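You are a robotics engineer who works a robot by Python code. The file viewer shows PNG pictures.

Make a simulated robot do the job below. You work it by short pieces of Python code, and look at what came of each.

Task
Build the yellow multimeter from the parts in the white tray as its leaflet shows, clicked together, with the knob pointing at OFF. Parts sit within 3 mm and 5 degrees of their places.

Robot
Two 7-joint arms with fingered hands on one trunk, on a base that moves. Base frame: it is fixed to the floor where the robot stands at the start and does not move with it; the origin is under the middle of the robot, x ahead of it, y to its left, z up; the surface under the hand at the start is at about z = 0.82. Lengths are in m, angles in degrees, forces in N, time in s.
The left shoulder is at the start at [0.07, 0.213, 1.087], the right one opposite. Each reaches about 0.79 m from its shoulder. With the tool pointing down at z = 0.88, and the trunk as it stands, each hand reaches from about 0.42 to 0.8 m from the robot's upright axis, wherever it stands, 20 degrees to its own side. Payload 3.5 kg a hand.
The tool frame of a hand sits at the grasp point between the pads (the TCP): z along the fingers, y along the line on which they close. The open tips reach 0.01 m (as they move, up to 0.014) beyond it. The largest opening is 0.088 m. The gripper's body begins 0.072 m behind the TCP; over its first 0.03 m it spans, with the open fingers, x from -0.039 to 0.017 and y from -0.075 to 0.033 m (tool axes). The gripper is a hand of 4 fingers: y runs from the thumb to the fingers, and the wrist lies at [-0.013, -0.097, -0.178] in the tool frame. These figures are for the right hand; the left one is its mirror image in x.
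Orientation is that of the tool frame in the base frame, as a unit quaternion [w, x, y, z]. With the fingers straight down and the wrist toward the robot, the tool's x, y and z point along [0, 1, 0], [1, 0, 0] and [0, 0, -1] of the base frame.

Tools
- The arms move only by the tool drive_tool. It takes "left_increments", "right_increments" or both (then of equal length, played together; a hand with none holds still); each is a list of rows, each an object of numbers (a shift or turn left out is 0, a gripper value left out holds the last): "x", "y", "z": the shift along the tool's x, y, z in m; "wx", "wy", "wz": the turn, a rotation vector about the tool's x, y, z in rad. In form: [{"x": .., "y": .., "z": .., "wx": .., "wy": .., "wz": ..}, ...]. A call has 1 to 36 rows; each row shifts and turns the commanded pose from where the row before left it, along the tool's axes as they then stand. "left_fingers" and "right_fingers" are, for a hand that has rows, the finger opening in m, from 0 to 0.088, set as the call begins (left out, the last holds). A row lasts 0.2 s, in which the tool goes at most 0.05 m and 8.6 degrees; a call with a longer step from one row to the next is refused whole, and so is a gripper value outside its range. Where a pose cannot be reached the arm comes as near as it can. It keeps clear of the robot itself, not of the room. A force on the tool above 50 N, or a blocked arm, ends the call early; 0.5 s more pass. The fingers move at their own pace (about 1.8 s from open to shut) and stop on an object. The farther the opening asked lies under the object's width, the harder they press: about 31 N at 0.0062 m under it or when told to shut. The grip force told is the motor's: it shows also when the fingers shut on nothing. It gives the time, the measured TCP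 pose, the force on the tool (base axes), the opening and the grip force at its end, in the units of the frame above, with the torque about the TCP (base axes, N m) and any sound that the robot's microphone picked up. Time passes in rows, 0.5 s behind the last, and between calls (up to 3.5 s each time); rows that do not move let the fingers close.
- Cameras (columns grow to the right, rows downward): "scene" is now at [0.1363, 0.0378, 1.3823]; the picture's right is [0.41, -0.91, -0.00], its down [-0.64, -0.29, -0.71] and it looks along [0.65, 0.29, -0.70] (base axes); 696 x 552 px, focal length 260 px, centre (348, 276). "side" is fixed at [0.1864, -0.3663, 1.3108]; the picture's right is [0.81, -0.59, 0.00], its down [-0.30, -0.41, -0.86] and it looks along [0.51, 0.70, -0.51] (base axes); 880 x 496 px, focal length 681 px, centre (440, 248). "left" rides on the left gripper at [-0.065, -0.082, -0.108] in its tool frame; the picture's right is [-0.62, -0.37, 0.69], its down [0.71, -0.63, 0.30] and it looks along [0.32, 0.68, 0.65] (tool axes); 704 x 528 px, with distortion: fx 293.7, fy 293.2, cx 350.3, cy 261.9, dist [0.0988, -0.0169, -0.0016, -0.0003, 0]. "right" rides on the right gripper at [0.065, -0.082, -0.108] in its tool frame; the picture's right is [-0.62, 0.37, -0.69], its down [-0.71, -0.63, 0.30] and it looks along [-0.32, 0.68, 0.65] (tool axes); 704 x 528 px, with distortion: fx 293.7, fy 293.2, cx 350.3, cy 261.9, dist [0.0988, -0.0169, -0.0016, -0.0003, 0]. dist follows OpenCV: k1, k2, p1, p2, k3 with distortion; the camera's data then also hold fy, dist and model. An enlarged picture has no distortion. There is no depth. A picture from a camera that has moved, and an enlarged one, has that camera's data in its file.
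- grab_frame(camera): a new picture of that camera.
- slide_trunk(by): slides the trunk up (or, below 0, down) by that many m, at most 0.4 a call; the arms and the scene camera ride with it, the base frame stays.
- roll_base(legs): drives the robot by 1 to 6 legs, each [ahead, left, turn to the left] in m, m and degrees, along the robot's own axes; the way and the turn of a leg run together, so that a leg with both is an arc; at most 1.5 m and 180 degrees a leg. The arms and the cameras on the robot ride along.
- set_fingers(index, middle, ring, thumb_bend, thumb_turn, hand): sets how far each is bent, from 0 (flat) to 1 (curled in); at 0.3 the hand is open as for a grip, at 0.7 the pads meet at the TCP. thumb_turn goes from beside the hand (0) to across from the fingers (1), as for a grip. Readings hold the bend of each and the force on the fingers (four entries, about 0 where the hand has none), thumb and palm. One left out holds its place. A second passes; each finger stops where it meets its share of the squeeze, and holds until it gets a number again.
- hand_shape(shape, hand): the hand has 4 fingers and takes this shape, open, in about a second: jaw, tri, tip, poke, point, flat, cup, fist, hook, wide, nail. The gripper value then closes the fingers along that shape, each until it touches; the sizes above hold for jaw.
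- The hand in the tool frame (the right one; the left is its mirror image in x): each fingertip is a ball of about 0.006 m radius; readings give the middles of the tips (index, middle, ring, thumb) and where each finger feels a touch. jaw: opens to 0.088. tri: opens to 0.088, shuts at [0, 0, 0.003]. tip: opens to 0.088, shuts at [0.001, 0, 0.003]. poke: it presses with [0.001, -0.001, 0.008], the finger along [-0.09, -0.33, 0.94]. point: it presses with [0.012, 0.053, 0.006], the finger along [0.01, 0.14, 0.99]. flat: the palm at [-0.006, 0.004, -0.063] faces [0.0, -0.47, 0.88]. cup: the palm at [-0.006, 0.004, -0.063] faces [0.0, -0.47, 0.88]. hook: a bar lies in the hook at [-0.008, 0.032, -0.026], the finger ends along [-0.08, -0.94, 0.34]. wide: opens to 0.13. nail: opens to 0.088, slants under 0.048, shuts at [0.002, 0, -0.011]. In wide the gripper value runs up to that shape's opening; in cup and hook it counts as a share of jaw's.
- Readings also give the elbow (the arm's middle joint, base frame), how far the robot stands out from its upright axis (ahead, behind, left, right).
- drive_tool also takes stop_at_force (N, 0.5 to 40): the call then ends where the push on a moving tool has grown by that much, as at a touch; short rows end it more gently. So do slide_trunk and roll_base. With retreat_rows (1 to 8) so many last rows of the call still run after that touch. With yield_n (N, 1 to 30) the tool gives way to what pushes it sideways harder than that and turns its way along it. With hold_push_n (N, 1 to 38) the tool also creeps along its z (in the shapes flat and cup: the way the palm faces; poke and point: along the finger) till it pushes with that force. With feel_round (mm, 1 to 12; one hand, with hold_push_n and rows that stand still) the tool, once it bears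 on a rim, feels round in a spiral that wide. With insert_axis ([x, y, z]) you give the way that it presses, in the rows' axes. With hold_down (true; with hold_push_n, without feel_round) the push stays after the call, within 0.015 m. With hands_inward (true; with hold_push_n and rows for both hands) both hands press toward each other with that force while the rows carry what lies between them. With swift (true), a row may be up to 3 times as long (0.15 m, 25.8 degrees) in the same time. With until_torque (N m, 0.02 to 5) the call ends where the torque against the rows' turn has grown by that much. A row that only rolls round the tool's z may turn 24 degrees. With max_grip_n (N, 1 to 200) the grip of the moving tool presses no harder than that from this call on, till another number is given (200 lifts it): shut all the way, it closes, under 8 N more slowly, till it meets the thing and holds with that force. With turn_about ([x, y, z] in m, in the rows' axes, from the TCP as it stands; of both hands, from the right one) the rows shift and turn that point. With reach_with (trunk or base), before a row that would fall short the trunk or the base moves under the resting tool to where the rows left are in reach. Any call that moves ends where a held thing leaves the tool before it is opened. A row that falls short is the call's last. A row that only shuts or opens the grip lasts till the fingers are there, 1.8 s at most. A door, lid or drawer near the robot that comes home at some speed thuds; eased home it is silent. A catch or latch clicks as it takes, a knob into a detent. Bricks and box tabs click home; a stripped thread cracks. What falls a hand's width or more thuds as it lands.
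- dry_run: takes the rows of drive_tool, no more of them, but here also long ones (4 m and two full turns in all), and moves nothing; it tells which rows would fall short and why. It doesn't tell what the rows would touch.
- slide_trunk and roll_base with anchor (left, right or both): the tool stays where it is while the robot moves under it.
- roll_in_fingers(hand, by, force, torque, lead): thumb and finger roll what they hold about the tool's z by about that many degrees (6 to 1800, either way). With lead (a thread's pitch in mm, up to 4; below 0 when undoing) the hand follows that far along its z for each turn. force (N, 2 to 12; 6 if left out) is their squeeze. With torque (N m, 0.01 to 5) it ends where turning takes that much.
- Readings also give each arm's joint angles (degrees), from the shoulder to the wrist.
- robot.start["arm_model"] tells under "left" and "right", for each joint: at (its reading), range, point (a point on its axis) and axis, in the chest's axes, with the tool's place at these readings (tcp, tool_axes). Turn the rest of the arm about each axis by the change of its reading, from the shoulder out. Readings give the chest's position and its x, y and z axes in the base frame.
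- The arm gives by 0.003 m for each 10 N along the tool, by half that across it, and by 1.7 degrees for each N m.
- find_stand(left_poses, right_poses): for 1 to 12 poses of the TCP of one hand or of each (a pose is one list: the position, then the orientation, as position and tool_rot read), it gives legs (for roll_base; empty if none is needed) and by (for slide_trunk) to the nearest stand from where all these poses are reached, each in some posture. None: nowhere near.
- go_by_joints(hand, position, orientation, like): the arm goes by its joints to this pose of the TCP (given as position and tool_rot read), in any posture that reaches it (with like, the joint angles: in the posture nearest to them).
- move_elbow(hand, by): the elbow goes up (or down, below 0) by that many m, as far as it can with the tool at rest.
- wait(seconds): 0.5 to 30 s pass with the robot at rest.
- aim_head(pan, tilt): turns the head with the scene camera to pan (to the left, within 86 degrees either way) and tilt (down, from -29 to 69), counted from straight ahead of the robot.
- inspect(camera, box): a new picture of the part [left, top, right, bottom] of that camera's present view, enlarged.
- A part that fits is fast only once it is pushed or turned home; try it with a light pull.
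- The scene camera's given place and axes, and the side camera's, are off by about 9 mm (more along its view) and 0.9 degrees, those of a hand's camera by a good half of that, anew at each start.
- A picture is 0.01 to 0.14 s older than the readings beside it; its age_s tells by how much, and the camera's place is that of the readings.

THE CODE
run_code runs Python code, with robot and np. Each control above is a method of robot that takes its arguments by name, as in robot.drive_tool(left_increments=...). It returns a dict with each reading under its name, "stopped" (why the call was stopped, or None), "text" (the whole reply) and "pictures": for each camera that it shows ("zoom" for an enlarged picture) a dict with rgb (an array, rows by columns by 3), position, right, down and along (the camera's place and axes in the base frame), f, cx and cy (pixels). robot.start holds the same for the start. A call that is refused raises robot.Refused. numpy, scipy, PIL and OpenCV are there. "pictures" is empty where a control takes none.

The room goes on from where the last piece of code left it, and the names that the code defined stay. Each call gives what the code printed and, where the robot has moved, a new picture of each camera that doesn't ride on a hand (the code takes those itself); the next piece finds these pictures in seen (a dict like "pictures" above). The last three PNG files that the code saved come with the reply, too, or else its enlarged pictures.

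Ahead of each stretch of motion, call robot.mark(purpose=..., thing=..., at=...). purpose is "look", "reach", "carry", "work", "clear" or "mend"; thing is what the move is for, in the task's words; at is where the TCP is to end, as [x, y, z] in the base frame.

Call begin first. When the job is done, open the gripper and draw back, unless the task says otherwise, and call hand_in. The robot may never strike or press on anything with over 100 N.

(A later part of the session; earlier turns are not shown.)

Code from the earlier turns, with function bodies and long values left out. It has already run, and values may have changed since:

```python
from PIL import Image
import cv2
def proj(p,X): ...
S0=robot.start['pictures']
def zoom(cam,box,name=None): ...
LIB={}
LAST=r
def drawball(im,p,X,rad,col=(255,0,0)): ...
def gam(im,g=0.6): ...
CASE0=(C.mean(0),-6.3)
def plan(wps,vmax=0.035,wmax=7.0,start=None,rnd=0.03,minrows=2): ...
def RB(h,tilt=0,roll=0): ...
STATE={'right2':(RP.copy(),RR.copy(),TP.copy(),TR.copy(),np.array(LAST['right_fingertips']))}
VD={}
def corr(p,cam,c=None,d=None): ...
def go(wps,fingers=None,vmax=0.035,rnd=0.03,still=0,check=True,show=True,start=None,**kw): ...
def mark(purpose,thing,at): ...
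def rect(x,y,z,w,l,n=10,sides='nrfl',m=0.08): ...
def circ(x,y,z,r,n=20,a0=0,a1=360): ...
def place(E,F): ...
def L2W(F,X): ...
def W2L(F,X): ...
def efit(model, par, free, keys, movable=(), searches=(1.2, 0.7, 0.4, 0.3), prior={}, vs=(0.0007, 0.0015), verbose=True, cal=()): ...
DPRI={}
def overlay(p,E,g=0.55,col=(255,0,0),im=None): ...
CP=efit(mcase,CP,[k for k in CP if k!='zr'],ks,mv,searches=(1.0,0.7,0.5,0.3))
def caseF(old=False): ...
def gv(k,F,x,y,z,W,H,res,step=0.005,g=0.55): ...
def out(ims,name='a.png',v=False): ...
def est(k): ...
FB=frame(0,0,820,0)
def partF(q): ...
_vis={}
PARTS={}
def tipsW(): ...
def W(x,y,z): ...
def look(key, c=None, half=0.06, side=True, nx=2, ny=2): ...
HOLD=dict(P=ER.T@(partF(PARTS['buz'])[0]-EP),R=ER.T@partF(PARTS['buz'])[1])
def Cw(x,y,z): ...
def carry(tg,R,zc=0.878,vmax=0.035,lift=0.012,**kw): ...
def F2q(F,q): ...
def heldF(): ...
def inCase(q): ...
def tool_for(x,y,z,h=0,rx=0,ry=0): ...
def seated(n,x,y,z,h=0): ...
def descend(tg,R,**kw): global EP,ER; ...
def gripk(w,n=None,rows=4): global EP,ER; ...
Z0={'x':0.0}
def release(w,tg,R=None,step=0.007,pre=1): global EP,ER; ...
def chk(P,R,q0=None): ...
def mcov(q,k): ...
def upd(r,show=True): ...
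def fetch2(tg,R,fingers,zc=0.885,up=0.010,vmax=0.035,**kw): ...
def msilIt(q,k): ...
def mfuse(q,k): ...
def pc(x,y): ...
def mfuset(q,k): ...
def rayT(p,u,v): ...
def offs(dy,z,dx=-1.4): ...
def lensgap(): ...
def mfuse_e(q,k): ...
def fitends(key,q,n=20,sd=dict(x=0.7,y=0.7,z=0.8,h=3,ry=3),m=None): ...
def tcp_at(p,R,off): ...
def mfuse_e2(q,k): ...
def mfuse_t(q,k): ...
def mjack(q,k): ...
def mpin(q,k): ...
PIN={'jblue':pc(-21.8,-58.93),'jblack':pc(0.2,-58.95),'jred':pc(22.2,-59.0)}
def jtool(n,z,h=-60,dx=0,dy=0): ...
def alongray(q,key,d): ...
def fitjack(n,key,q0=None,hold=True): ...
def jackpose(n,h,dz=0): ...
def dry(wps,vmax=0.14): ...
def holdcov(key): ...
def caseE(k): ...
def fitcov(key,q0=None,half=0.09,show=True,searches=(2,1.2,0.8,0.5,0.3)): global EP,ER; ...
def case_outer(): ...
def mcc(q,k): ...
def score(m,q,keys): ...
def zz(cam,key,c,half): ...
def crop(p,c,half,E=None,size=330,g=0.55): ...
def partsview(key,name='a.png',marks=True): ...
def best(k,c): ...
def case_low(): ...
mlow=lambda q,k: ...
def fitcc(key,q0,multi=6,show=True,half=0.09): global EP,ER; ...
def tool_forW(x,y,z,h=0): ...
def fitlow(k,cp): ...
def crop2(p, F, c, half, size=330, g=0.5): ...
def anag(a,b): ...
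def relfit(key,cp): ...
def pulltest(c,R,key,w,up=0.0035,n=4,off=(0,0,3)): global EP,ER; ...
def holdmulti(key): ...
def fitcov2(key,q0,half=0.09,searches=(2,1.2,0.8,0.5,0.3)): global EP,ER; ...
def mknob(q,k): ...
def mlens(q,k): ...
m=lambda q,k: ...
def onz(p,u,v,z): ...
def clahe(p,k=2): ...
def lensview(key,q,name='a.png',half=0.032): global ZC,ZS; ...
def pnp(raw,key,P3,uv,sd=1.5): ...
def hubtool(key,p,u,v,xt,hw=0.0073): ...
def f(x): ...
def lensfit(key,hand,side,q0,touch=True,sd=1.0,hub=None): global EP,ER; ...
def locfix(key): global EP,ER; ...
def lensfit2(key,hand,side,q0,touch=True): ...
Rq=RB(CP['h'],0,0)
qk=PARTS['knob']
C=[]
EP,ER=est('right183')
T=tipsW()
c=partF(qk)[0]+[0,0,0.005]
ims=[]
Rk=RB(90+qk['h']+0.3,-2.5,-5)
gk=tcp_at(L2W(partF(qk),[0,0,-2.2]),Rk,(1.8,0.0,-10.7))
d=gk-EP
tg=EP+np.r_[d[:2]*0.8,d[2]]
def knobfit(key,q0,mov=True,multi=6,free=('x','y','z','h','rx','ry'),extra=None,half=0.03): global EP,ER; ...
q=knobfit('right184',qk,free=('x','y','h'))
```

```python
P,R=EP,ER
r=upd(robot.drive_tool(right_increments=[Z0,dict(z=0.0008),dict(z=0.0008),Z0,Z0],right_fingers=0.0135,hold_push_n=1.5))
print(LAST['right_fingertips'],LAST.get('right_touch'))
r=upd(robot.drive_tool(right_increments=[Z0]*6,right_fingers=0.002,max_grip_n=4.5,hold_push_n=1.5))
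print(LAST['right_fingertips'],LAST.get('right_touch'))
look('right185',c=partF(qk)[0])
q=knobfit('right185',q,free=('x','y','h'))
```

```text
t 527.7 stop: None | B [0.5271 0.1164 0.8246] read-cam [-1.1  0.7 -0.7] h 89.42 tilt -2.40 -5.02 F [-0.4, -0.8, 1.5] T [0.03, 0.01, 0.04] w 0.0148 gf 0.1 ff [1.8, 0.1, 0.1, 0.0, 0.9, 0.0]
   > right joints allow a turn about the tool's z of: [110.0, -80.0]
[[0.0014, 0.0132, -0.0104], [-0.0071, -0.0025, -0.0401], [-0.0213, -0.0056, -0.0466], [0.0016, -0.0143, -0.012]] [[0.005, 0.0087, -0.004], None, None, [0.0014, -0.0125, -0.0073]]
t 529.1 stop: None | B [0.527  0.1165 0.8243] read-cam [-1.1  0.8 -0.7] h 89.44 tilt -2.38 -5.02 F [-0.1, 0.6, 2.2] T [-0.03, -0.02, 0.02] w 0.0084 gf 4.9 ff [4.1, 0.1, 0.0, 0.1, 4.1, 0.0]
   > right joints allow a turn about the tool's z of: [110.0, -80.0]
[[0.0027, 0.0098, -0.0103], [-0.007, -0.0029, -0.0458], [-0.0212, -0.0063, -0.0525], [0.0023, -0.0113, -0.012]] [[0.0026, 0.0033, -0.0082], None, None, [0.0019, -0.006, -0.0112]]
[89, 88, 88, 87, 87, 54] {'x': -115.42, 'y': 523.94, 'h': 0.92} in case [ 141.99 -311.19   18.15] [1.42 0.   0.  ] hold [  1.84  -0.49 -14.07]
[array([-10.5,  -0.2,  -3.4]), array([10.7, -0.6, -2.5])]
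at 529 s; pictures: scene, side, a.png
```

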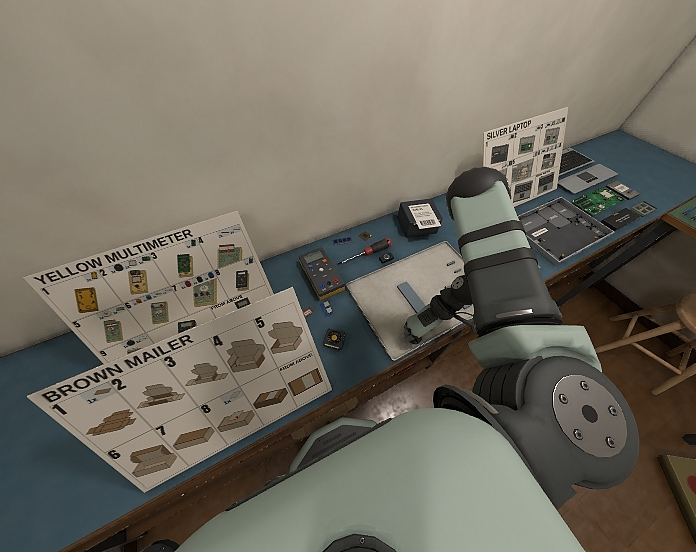

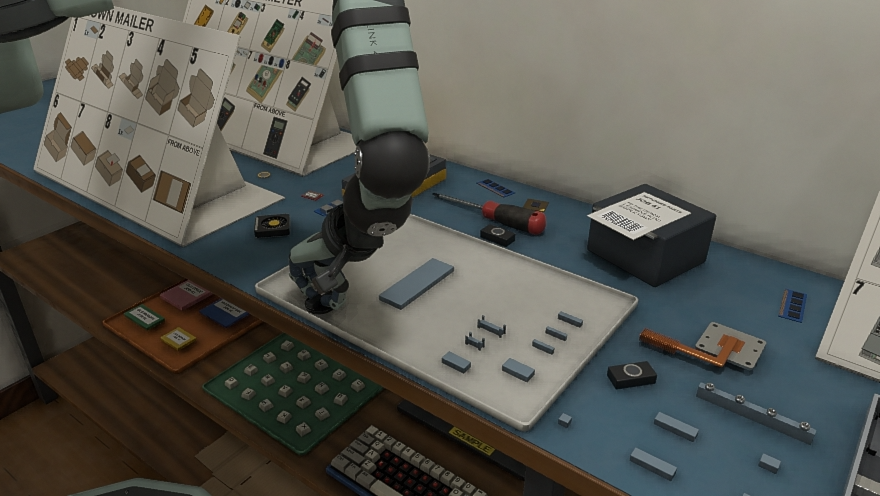

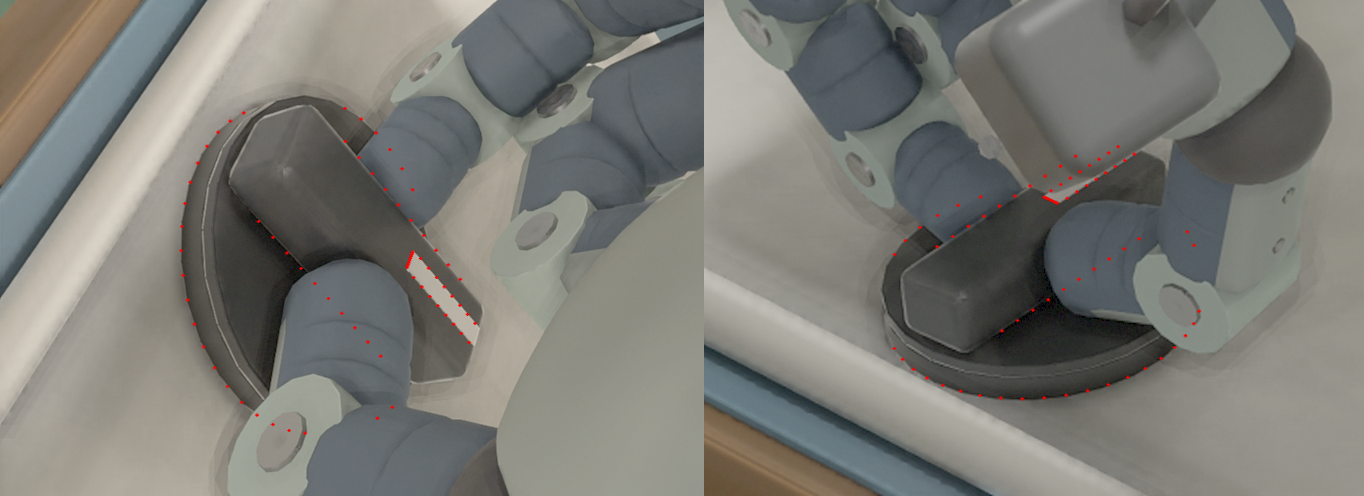

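```python
PARTS['knob']=q
tg,Rt=tool_for(0,-3,61,0)
mark("carry","knob",tool_for(0,-3,50.5,0)[0])
r=carry(tg,Rt,zc=0.873,vmax=0.025,lift=0.014)
print(LAST['right_fingertips'],LAST.get('right_touch'))
look('right186',c=Cw(0,-3,45))
def loccov(key):
    global EP,ER
    Fc=caseF();E=np.vstack([mcov(seated('cov',0,0.1,35.95),key),place(case_outer(),Fc)]+[place(circ(*PIN[j],37.0,2.4,12),Fc) for j in PIN]);C=[]
    for d in ([0,0,0],[1,0,0],[-1,0,0],[0,1,0],[0,-1,0],[0,0,1],[0,0,-1]):
        VD[key]=DPRI[key].copy();VD[key][:3]+=np.array(d)*0.0012
        efit(lambda q,k:E,{},[],[key],[key],searches=(2,1.2,0.6,0.35),verbose=False);C.append((score(lambda q,k:E,{},[key]),VD[key].copy()))
    C.sort(key=lambda a:-a[0]);VD[key]=C[0][1];EP,ER=est(key);print([round(c[0]) for c in C],'tool in case',W2L(Fc,EP).round(2),'vs read',((EP-STATE[key][0])*1000).round(1))
qq=efit(mlow,dict(n=CP['n'],t=CP['t'],h=CP['h']),['n','t','h'],['side186'],searches=(1.0,0.6,0.4,0.3));print(CP['n'],CP['t'],CP['h'])
loccov('right186')
q=knobfit('right186',F2q(heldF(),PARTS['knob']),mov=False,half=0.04)
```

```text
t 533.7 stop: None | B [0.8353 0.2566 0.8668] read-cam [-1.8  2.3 -1.4] h 88.12 tilt -2.59 -5.03 F [0.7, 0.0, -0.9] T [-0.02, -0.01, 0.01] w 0.0079 gf 4.6 ff [3.0, 0.0, 0.0, 0.0, 2.9, 0.0]
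   > right joints allow a turn about the tool's z of: [180.0, -20.0]
[[0.0027, 0.0098, -0.0103], [-0.0066, -0.0026, -0.0469], [-0.0207, -0.0038, -0.0522], [0.0023, -0.0113, -0.012]] [[0.0016, 0.0044, -0.0117], None, None, [0.0019, -0.0054, -0.0121]]
n=836.16(0.07) t=254.36(0.06) h=-0.60(0.08)
   side186 inl 111/182 med 0.047 
836.3548900936897 254.67815347236774 -0.5006752620677288
[178, 177, 177, 176, 176, 176, 127] tool in case [-4.52 -0.31 45.77] vs read [1.7 0.4 0.4]
[82, 81, 81, 78, 78, 53] {'x': -258.55, 'y': 832.87, 'z': 58.59, 'h': 1.04, 'rx': 0.84, 'ry': -1.63} in case [-3.84 -3.52 58.59] [ 1.55  0.84 -1.63] hold [  2.05  -0.17 -13.07]
[array([-10.2,   0.1,  -2.1]), array([11. , -0.8, -1.9])]
at 534 s; pictures: scene, side, a.png
```

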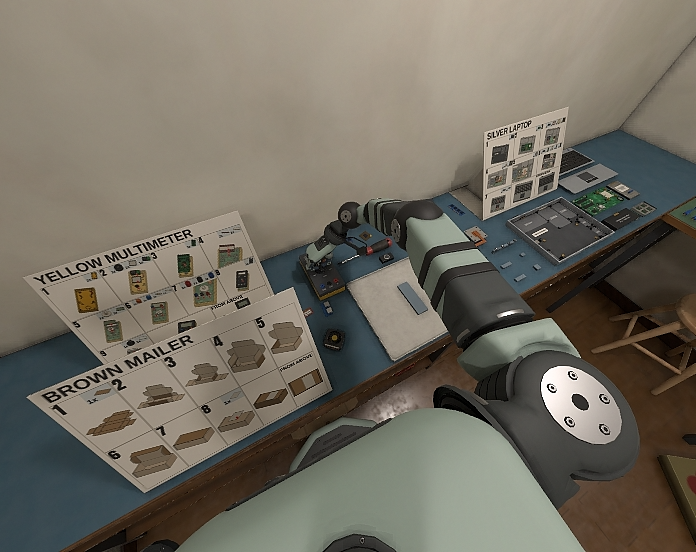

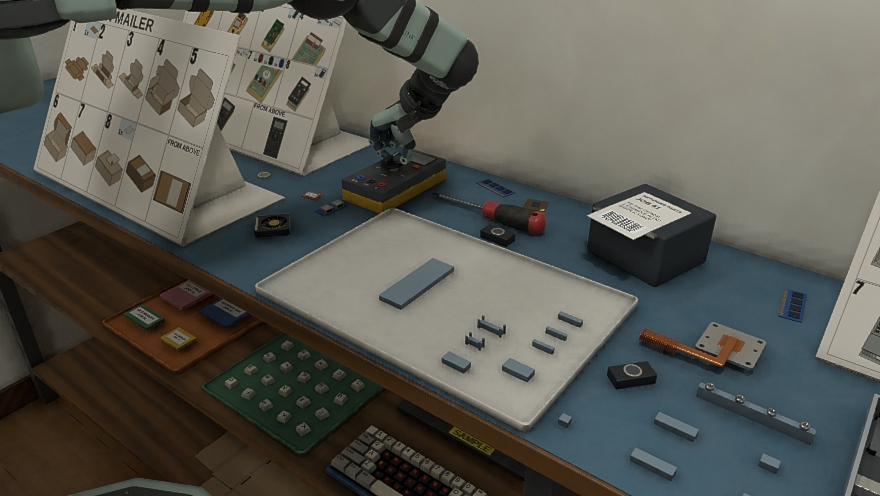

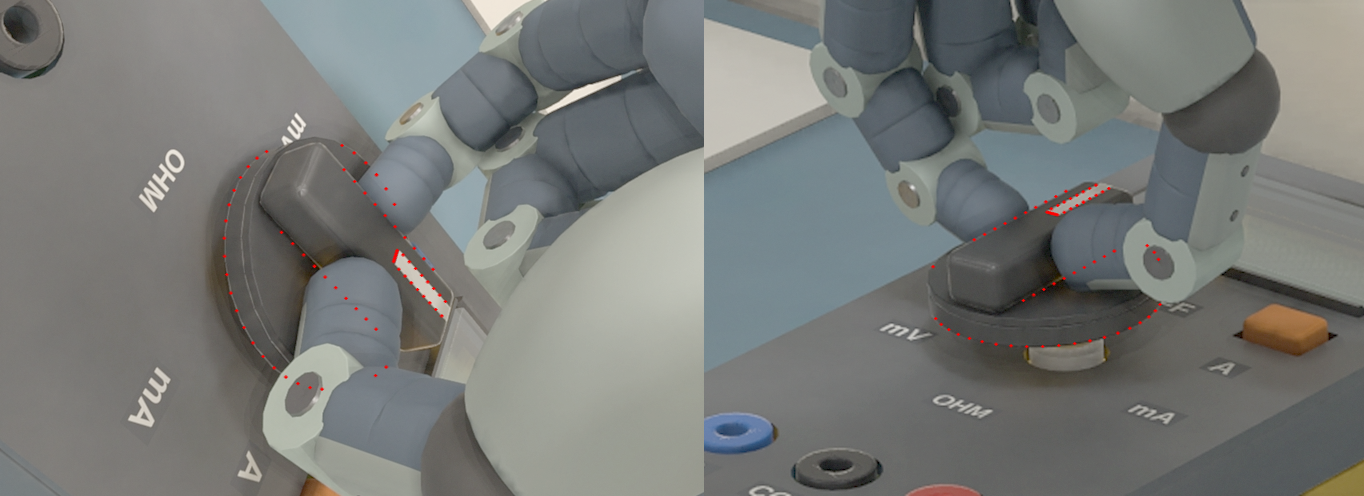

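```python
tg,Rt=tool_for(-0.3,-3.0,55.4,0,0.2,-0.4)
r=go([(tg,Rt)],vmax=0.002,rnd=0.001,check=False,stop_at_force=2.5,still=1)
look('right187',c=Cw(0,-3,45))
DPRI['right187']=(DPRI['right187']+VD['right186'])/2
loccov('right187')
q=knobfit('right187',F2q(heldF(),PARTS['knob']),mov=False,half=0.04)
```

```text
t 535.1 stop: None | B [0.8365 0.2546 0.8635] read-cam [-1.3  0.5 -0.2] h 86.84 tilt -3.40 -4.39 F [0.2, 0.1, 0.5] T [-0.02, -0.01, 0.0] w 0.0068 gf 4.7 ff [3.6, 0.0, 0.0, 0.1, 3.6, 0.0]
   > right joints allow a turn about the tool's z of: [200.0, -20.0]
[172, 171, 171, 169, 155, 153, 147] tool in case [-0.73  0.68 43.15] vs read [ 1.6  0.5 -0.1]
[83, 83, 82, 81, 81, 80] {'x': -254.29, 'y': 833.69, 'z': 55.46, 'h': -4.7, 'rx': 2.18, 'ry': 1.18} in case [ 0.42 -2.66 55.46] [-4.22  2.18  1.18] hold [  2.32  -0.56 -12.58]
[array([-8.8, -0.6, -1.1]), array([11.7,  0.5, -2.1])]
at 535 s; pictures: scene, side, a.png
```

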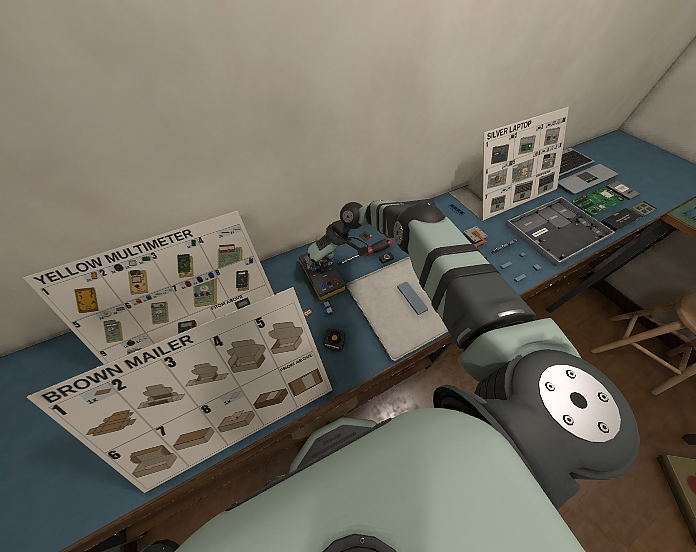

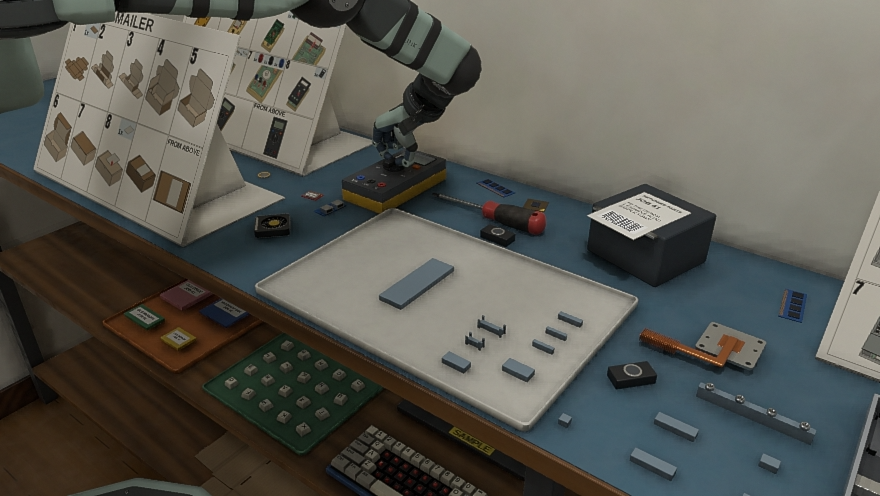

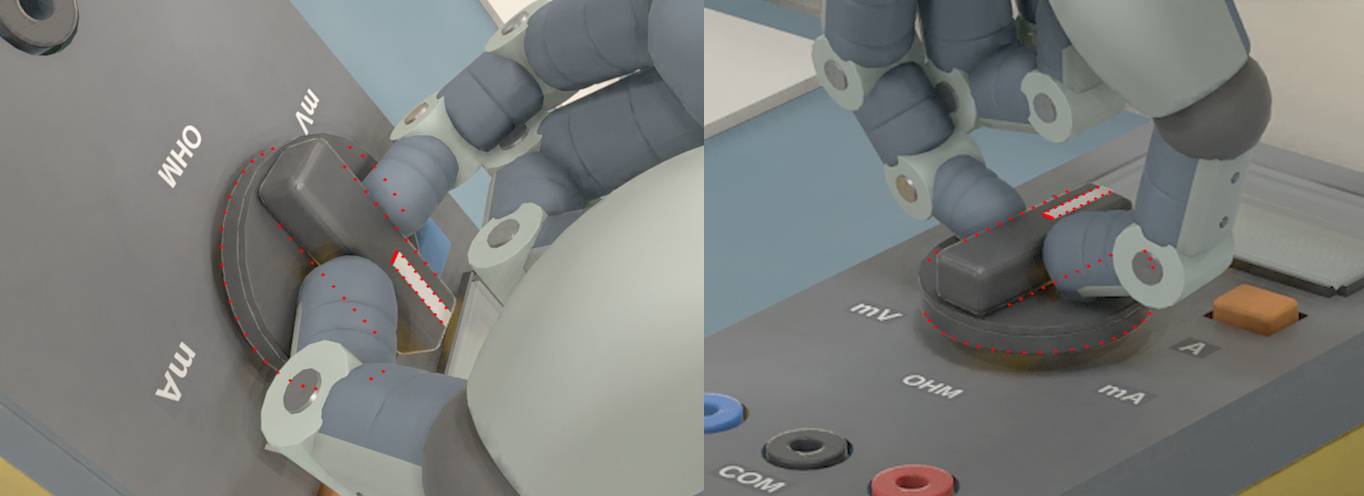

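```python
tg,Rt=tool_for(0.0,-3.1,54.6,0,0.6,0.3)
tg2,_=tool_for(0.0,-3.1,48.0,0,0.6,0.3)
rows=plan([(tg,Rt)],vmax=0.002,wmax=2.5,rnd=0.001,start=(EP,ER))+plan([(tg2,Rt)],vmax=0.0012,rnd=0.001,start=(tg,Rt))
r=upd(robot.drive_tool(right_increments=rows,stop_at_force=2.5))
print(LAST['right_fingertips'],LAST.get('right_touch'))
look('right188',c=Cw(0,-3,45))
DPRI['right188']=(DPRI['right188']+VD['right187'])/2
loccov('right188')
q=knobfit('right188',F2q(heldF(),PARTS['knob']),mov=False,half=0.04,multi=8)
```

```text
t 537.9 stop: stopped in row 11 (right hand): the force on the tool changed by as much as was asked; the commanded pose now lies on the row's line, as far along as the tool got | B [0.8344 0.2549 0.8578] read-cam [-0.5  0.3 -0.2] h 90.47 tilt -2.60 -2.60 F [-0.1, -0.2, -0.9] T [0.0, 0.03, 0.0] w 0.0075 gf 4.4 ff [4.1, 0.0, 0.0, 0.1, 4.1, 0.1]
   > right joints allow a turn about the tool's z of: [180.0, -10.0]
   > heard: snap
   > stopped in row 11 (right hand): the force on the tool changed by as much as was asked; the commanded pose now lies on the row's line, as far along as the tool got
[[0.0028, 0.0082, -0.0111], [-0.0066, -0.0026, -0.0469], [-0.0207, -0.0038, -0.0522], [0.0016, -0.0111, -0.0096]] [[0.0021, 0.0041, -0.01], None, None, [0.0022, -0.007, -0.0096]]
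[176, 176, 175, 175, 175, 174, 110] tool in case [-0.69 -0.16 37.63] vs read [2.  0.7 0. ]
[90, 89, 89, 89, 89, 89, 53, 51] {'x': -254.74, 'y': 833.56, 'z': 49.99, 'h': -0.07, 'rx': 0.24, 'ry': 0.24} in case [-0.03 -2.8  49.99] [0.43 0.24 0.24] hold [  2.08  -0.05 -12.49]
[array([-8.3, -0.7, -1.1]), array([10.9,  0.7, -3.3])]
at 538 s; pictures: scene, side, a.png
```

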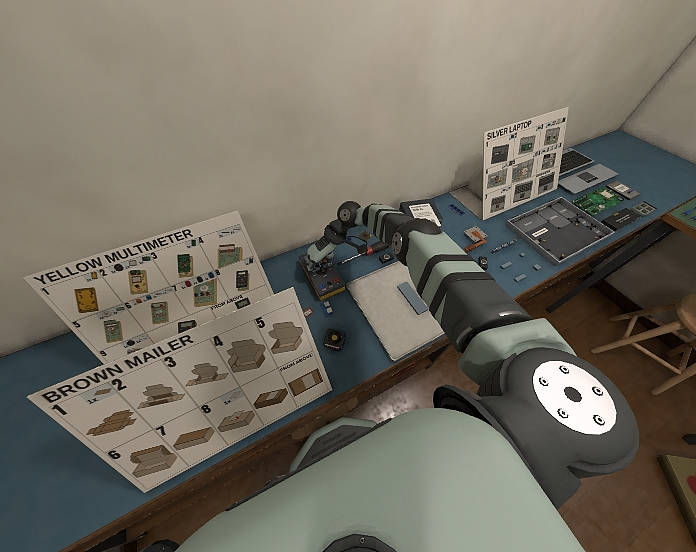

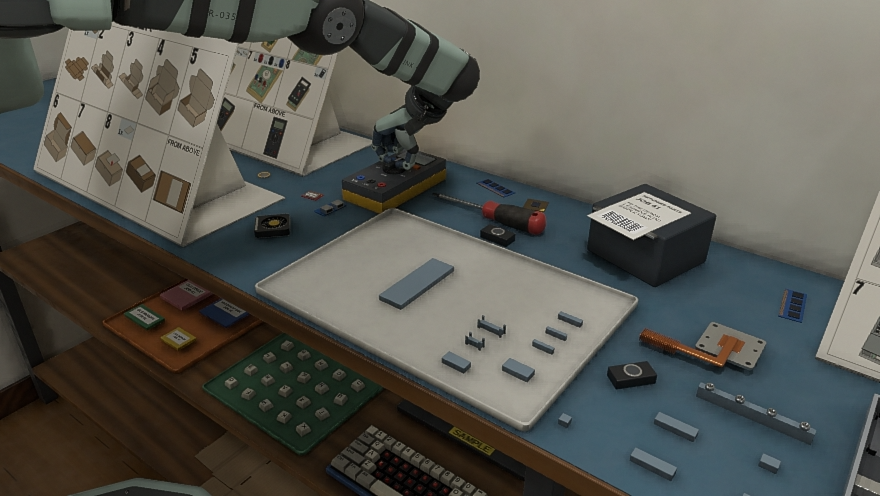

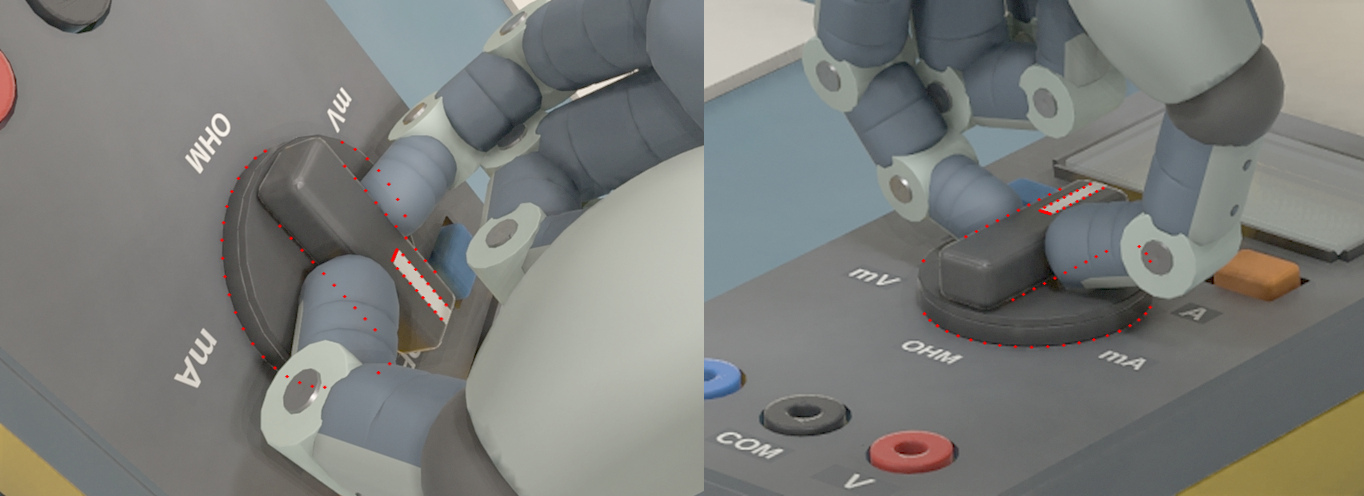

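```python
mark("work","knob",EP+[0,0,0.002])
r=go([(EP+[0,0,0.0022],ER)],vmax=0.001,rnd=0.0005,check=False,still=3)
print(LAST['right_fingertips'],LAST.get('right_touch'))
look('right189',c=Cw(0,-3,45))
DPRI['right189']=(DPRI['right189']+VD['right188'])/2
sk='side189'
qc=efit(mcov,seated('cov',0,0.1,35.95),['z','rx','ry'],[sk],searches=(2,1.2,0.6,0.35));print('cover',*inCase(qc))
qn=efit(mknob,dict(q),['z','h'],[sk],searches=(2,1.2,0.6,0.35));print('knob',*inCase(qn))
qc0=efit(mcov,seated('cov',0,0.1,35.95),['z','rx','ry'],['side188'],searches=(2,1.2,0.6,0.35));print('cover before',*inCase(qc0))
qn0=efit(mknob,dict(q),['z','h'],['side188'],searches=(2,1.2,0.6,0.35));print('knob before',*inCase(qn0))
c=Cw(0,-20,30);ims=[crop(best(k,c),c,0.05,np.vstack([mknob(q,k),place(case_low(),caseF())]),size=690) for k in ('side188','side189')]
Image.fromarray(np.hstack(ims)).save('a.png')
```

```text
t 539.5 stop: None | B [0.8355 0.2538 0.8591] read-cam [0.  0.3 0.2] h 90.47 tilt -2.65 -2.62 F [-0.3, -0.1, -2.2] T [0.04, -0.03, 0.02] w 0.0069 gf 4.3 ff [3.5, 0.0, 0.1, 0.0, 3.3, 0.1]
   > right joints allow a turn about the tool's z of: [180.0, -10.0]
[[0.0028, 0.0082, -0.0111], [-0.0066, -0.0026, -0.0469], [-0.0207, -0.0038, -0.0522], [0.0016, -0.0111, -0.0096]] [[0.0026, 0.004, -0.0102], None, None, [0.002, -0.0071, -0.0116]]
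z=36.01(0.04) rx=-0.07(0.04) ry=-0.17(0.08)
   side189 inl 120/200 med 0.180 
cover [ 0.    0.1  36.01] [-0.   -0.07 -0.17]
z=50.07(0.06) h=-1.15(0.73)
   side189 inl 53/68 med 0.134 
knob [-0.03 -2.8  50.07] [-0.65  0.24  0.24]
z=35.92(0.03) rx=0.05(0.03) ry=-0.06(0.06)
   side188 inl 155/200 med 0.086 
cover before [ 0.    0.1  35.92] [ 0.    0.05 -0.06]
z=49.97(0.06) h=0.38(0.73)
   side188 inl 59/68 med 0.062 
knob before [-0.03 -2.8  49.97] [0.88 0.24 0.24]
at 540 s; pictures: scene, side, a.png
```

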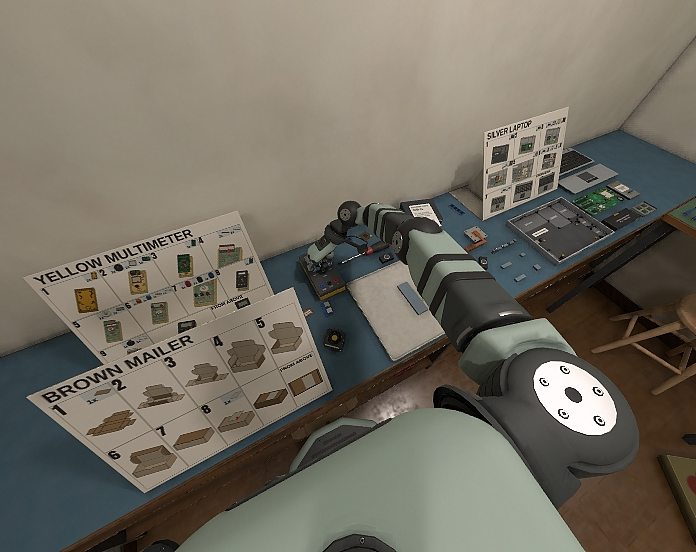

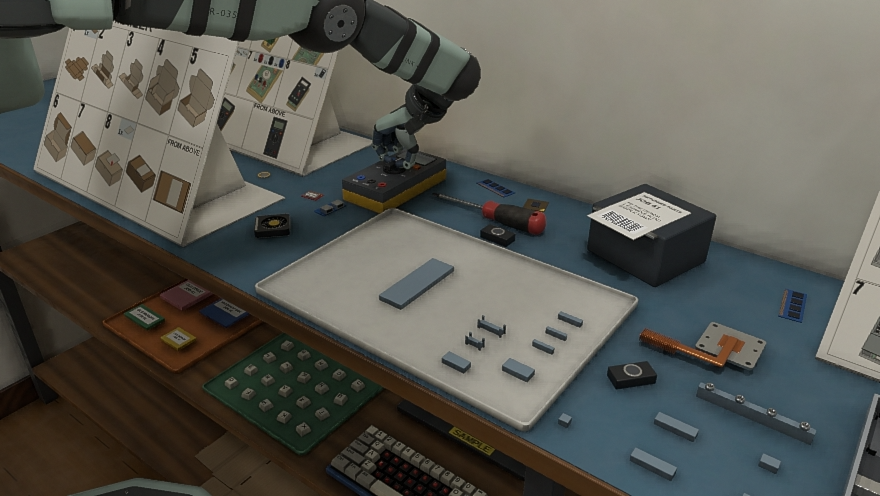

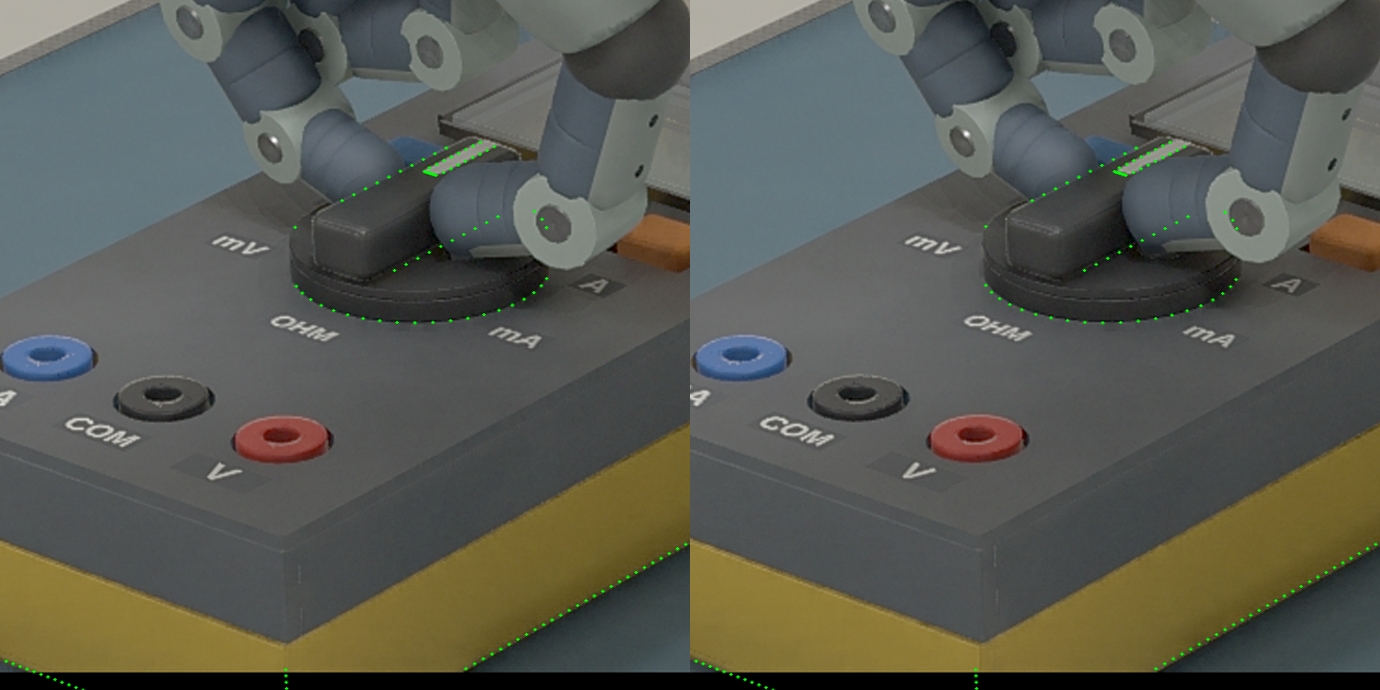

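```python
EP,ER=est('right189')
end=W(-60,640,150)
mark("clear","knob",end)
r=release(0.022,EP+[0,0,0.018],pre=2,step=0.008)
r=go([(EP+[0,0,0.03],ER),(end,RB(60,0,0))],fingers=0.088,vmax=0.035,rnd=0.03)
c=Cw(0,0,30);u,v=proj(corr(S0['side'],'side'),c)[0]
LIB['side190']=[zoom('side',[u-73,v-41,u+74,v+42])]
Image.fromarray(gam(LIB['side190'][0]['rgb'],0.6)).resize((1408,794),Image.LANCZOS).save('a.png')
u,v=proj(seen['scene'],c)[0]
p=zoom('scene',[u-40,v-32,u+40,v+32]);Image.fromarray(gam(p['rgb'],0.6)).resize((1044,828),Image.LANCZOS).save('b.png')
```

```text
t 542.3 stop: None | B [0.8356 0.2554 0.8779] read-cam [-2.1 -0.2  0.2] h 90.55 tilt -2.66 -2.66 F [-0.7, -0.4, 1.1] T [0.03, 0.03, 0.02] w 0.0223 gf 0.0 ff [0.0, 0.0, 0.0, 0.1, 0.1, 0.0]
   > right joints allow a turn about the tool's z of: [180.0, -10.0]
t 545.5 stop: None | B [0.6421 0.0561 0.9713] read-cam [-1.4  2.  -2.3] h 60.28 tilt -0.34 0.02 F [0.4, 0.3, -0.1] T [0.01, -0.01, -0.02] w 0.0822 gf 0.1 ff [0.0, 0.1, 0.0, 0.1, 0.0, 0.0]
   > right joints allow a turn about the tool's z of: [110.0, -130.0]
at 546 s; pictures: scene, side, a.png, b.png
```

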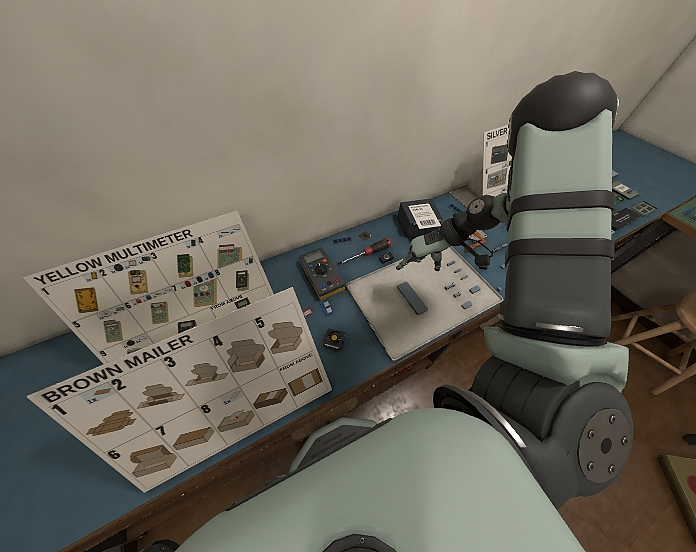

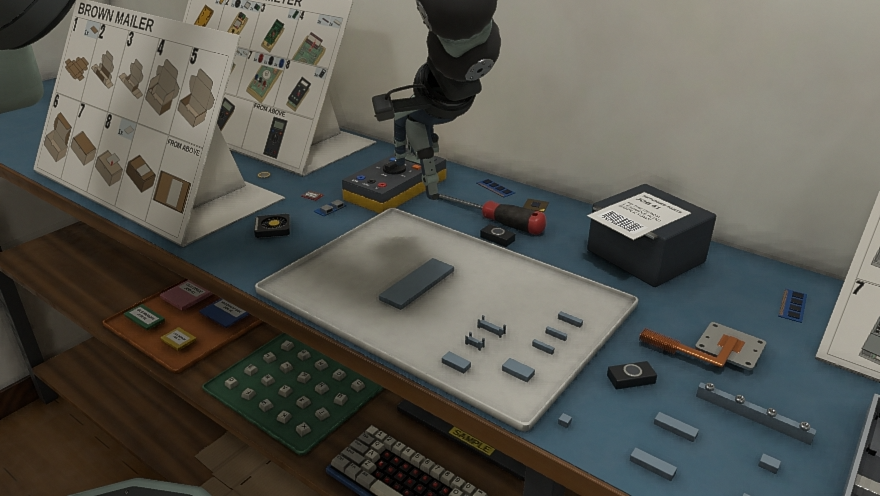

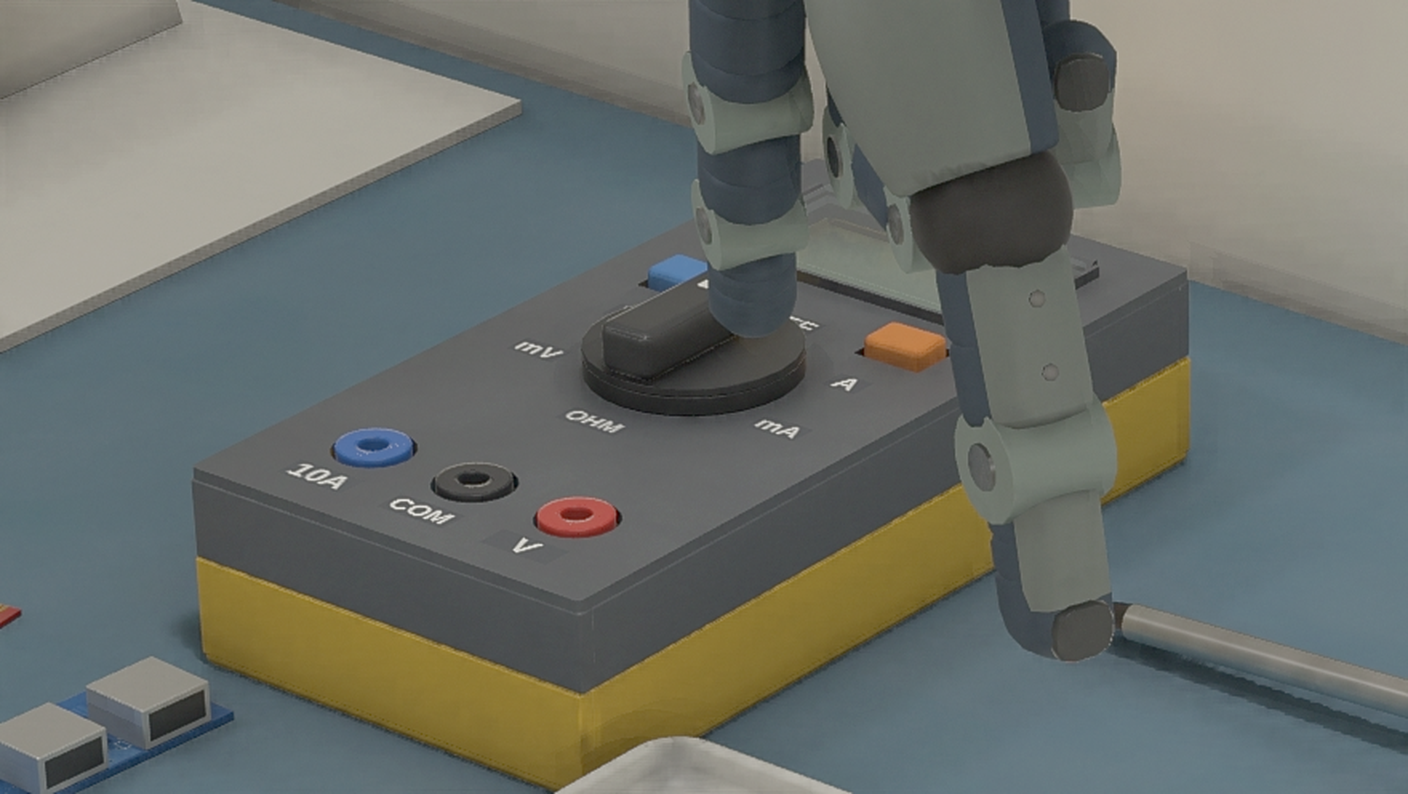

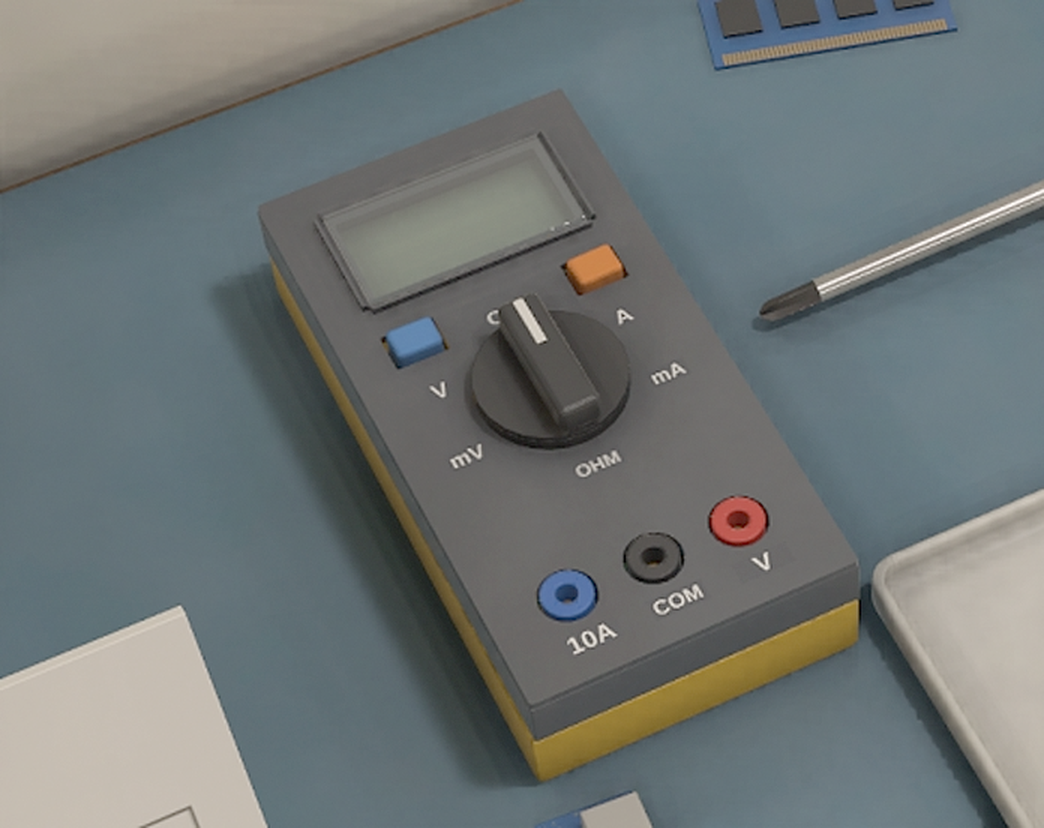

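```python
qq=efit(mlow,dict(n=CP['n'],t=CP['t'],h=CP['h']),['n','t','h'],['side190'],searches=(1.5,1.0,0.6,0.4,0.3));CP.update(qq)
print('case moved from its start by',np.hypot(CP['n']-CP['n0'],CP['t']-CP['t0']),'mm, turned',CP['h']-CP['h0'],CASE0)
a=S0['side']['rgb'];b=seen['side']['rgb']
E=place(rect(0,0,19.5,84,164,12,m=0),caseF(True))
ia=overlay(corr(S0['side'],'side'),E,g=0.7);ib=overlay(corr(seen['side'],'side'),E,g=0.7)
Image.fromarray(np.vstack([ia,ib])).resize((1232,1389),Image.LANCZOS).save('a.png')
ga=cv2.cvtColor(gam(a,0.6),cv2.COLOR_RGB2GRAY);gb=cv2.cvtColor(gam(b,0.6),cv2.COLOR_RGB2GRAY)
Image.fromarray(np.dstack([ga,gb,gb])).resize((1408,794),Image.LANCZOS).save('b.png')
```

```text
n=836.57(0.06) t=254.45(0.06) h=-0.31(0.05)
   side190 inl 153/182 med 0.082 
case moved from its start by 55.87484651677038 mm, turned 23.58996059596964 (array([0.7357, 0.547 , 0.8423]), -6.3)
at 546 s; pictures: a.png, b.png
```

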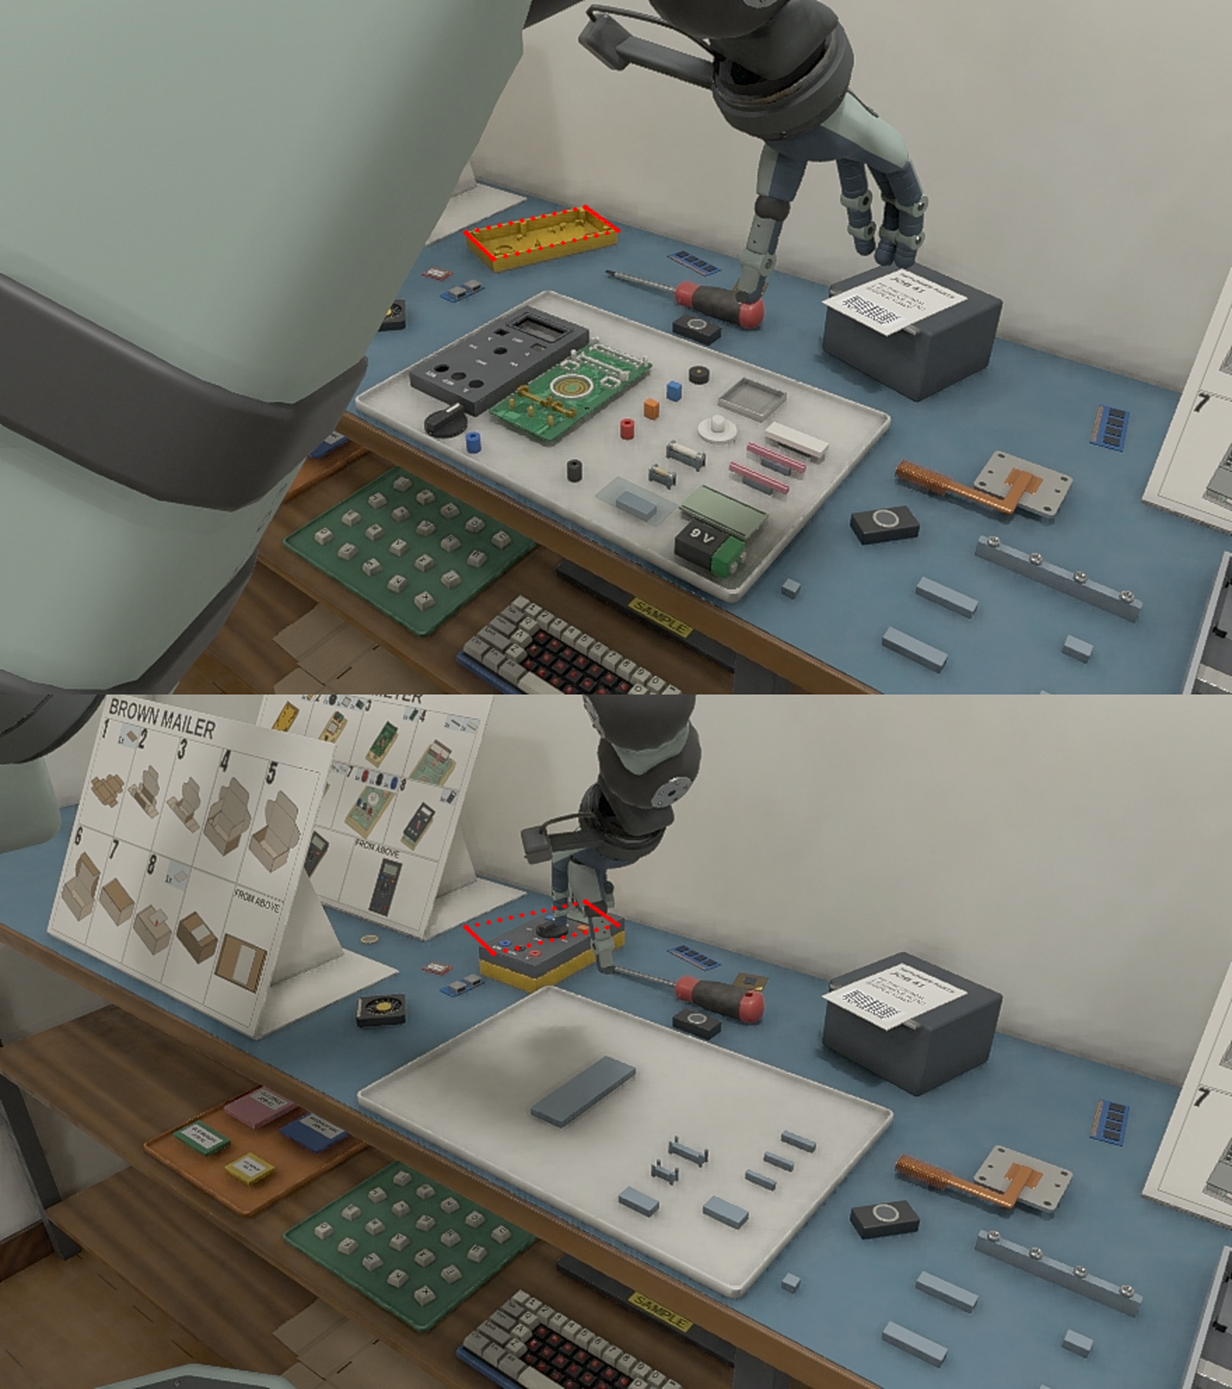

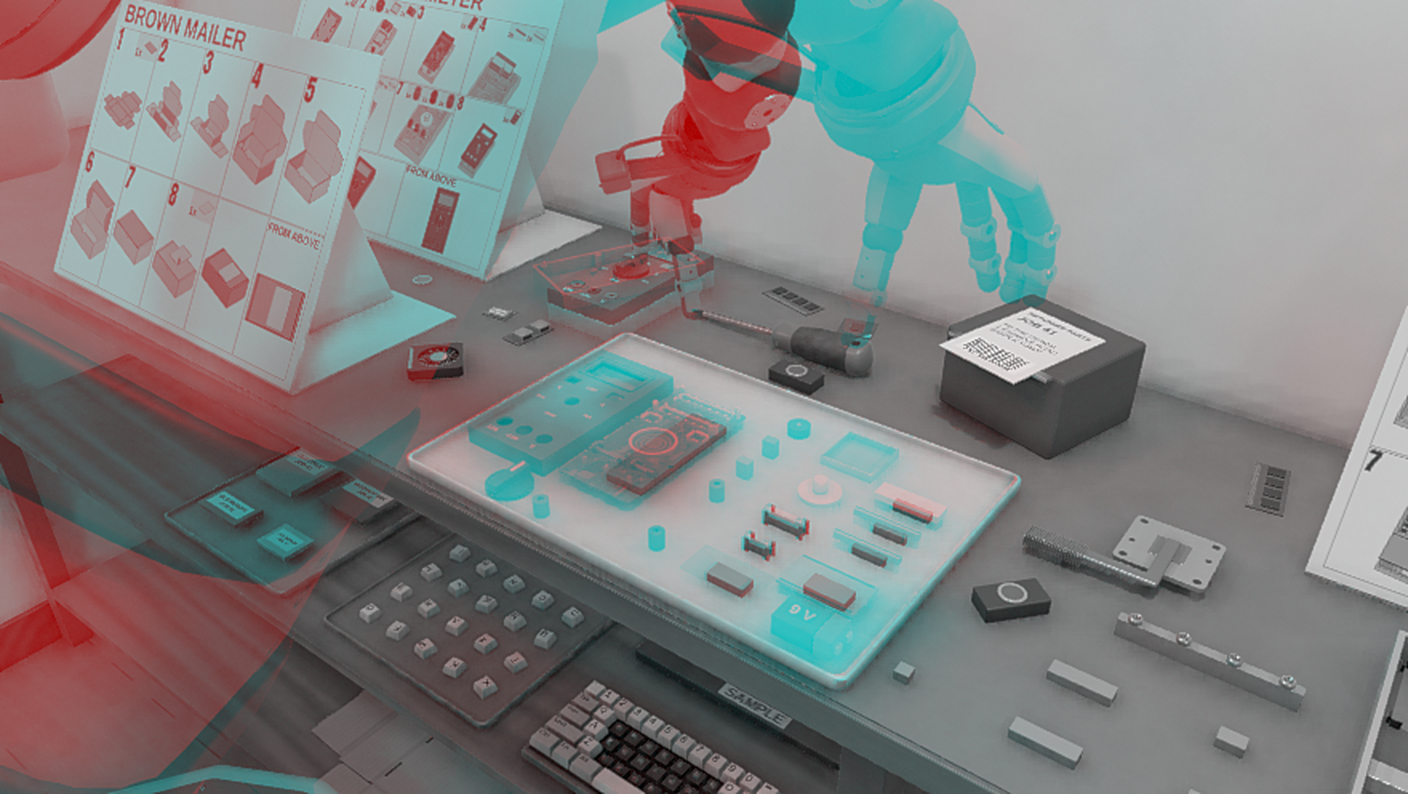

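```python
c=W(-270,790,0);u,v=proj(corr(S0['side'],'side'),c)[0]
LIB['side191']=[zoom('side',[u-110,v-62,u+110,v+62])]
out([gv('side191',FB,-270,800,1.5,900,800,0.0003,0.02,g=0.6)],'a.png')
Rs=RB(CP['h'],0,12)
print(LAST['right_fingertips'],chk(W(-196,834,14.5),Rs),chk(W(-222,834,14.5),Rs))
for P in (W(-196,834,14.5),): print([W2L(FB,P+Rs@np.array(t)).round(1) for t in LAST['right_fingertips']],W2L(FB,P+Rs@np.array([0.065,-0.082,-0.108])).round(0))
```

```text
[[-0.0004, 0.0487, 0.0017], [-0.0072, -0.0027, -0.0391], [-0.0202, -0.0053, -0.047], [-0.0009, -0.0502, 0.0008]] (array([ 91.,  37.,  46.,  82.,  13.,  12., -44.]), np.float64(0.0), array([0.55, 0.05, 1.21]), array([0.74, 0.15, 1.01])) (array([ 90.,  35.,  48.,  83.,  15.,  14., -42.]), np.float64(0.0), array([0.56, 0.06, 1.21]), array([0.74, 0.17, 1.01]))
[array([-195.7,  882.7,   12.8]), array([-180.8,  831.2,   51.2]), array([-166.5,  828.5,   56.3]), array([-195.6,  783.8,   13.5])] [-238.  752.  134.]
at 546 s; pictures: a.png
```

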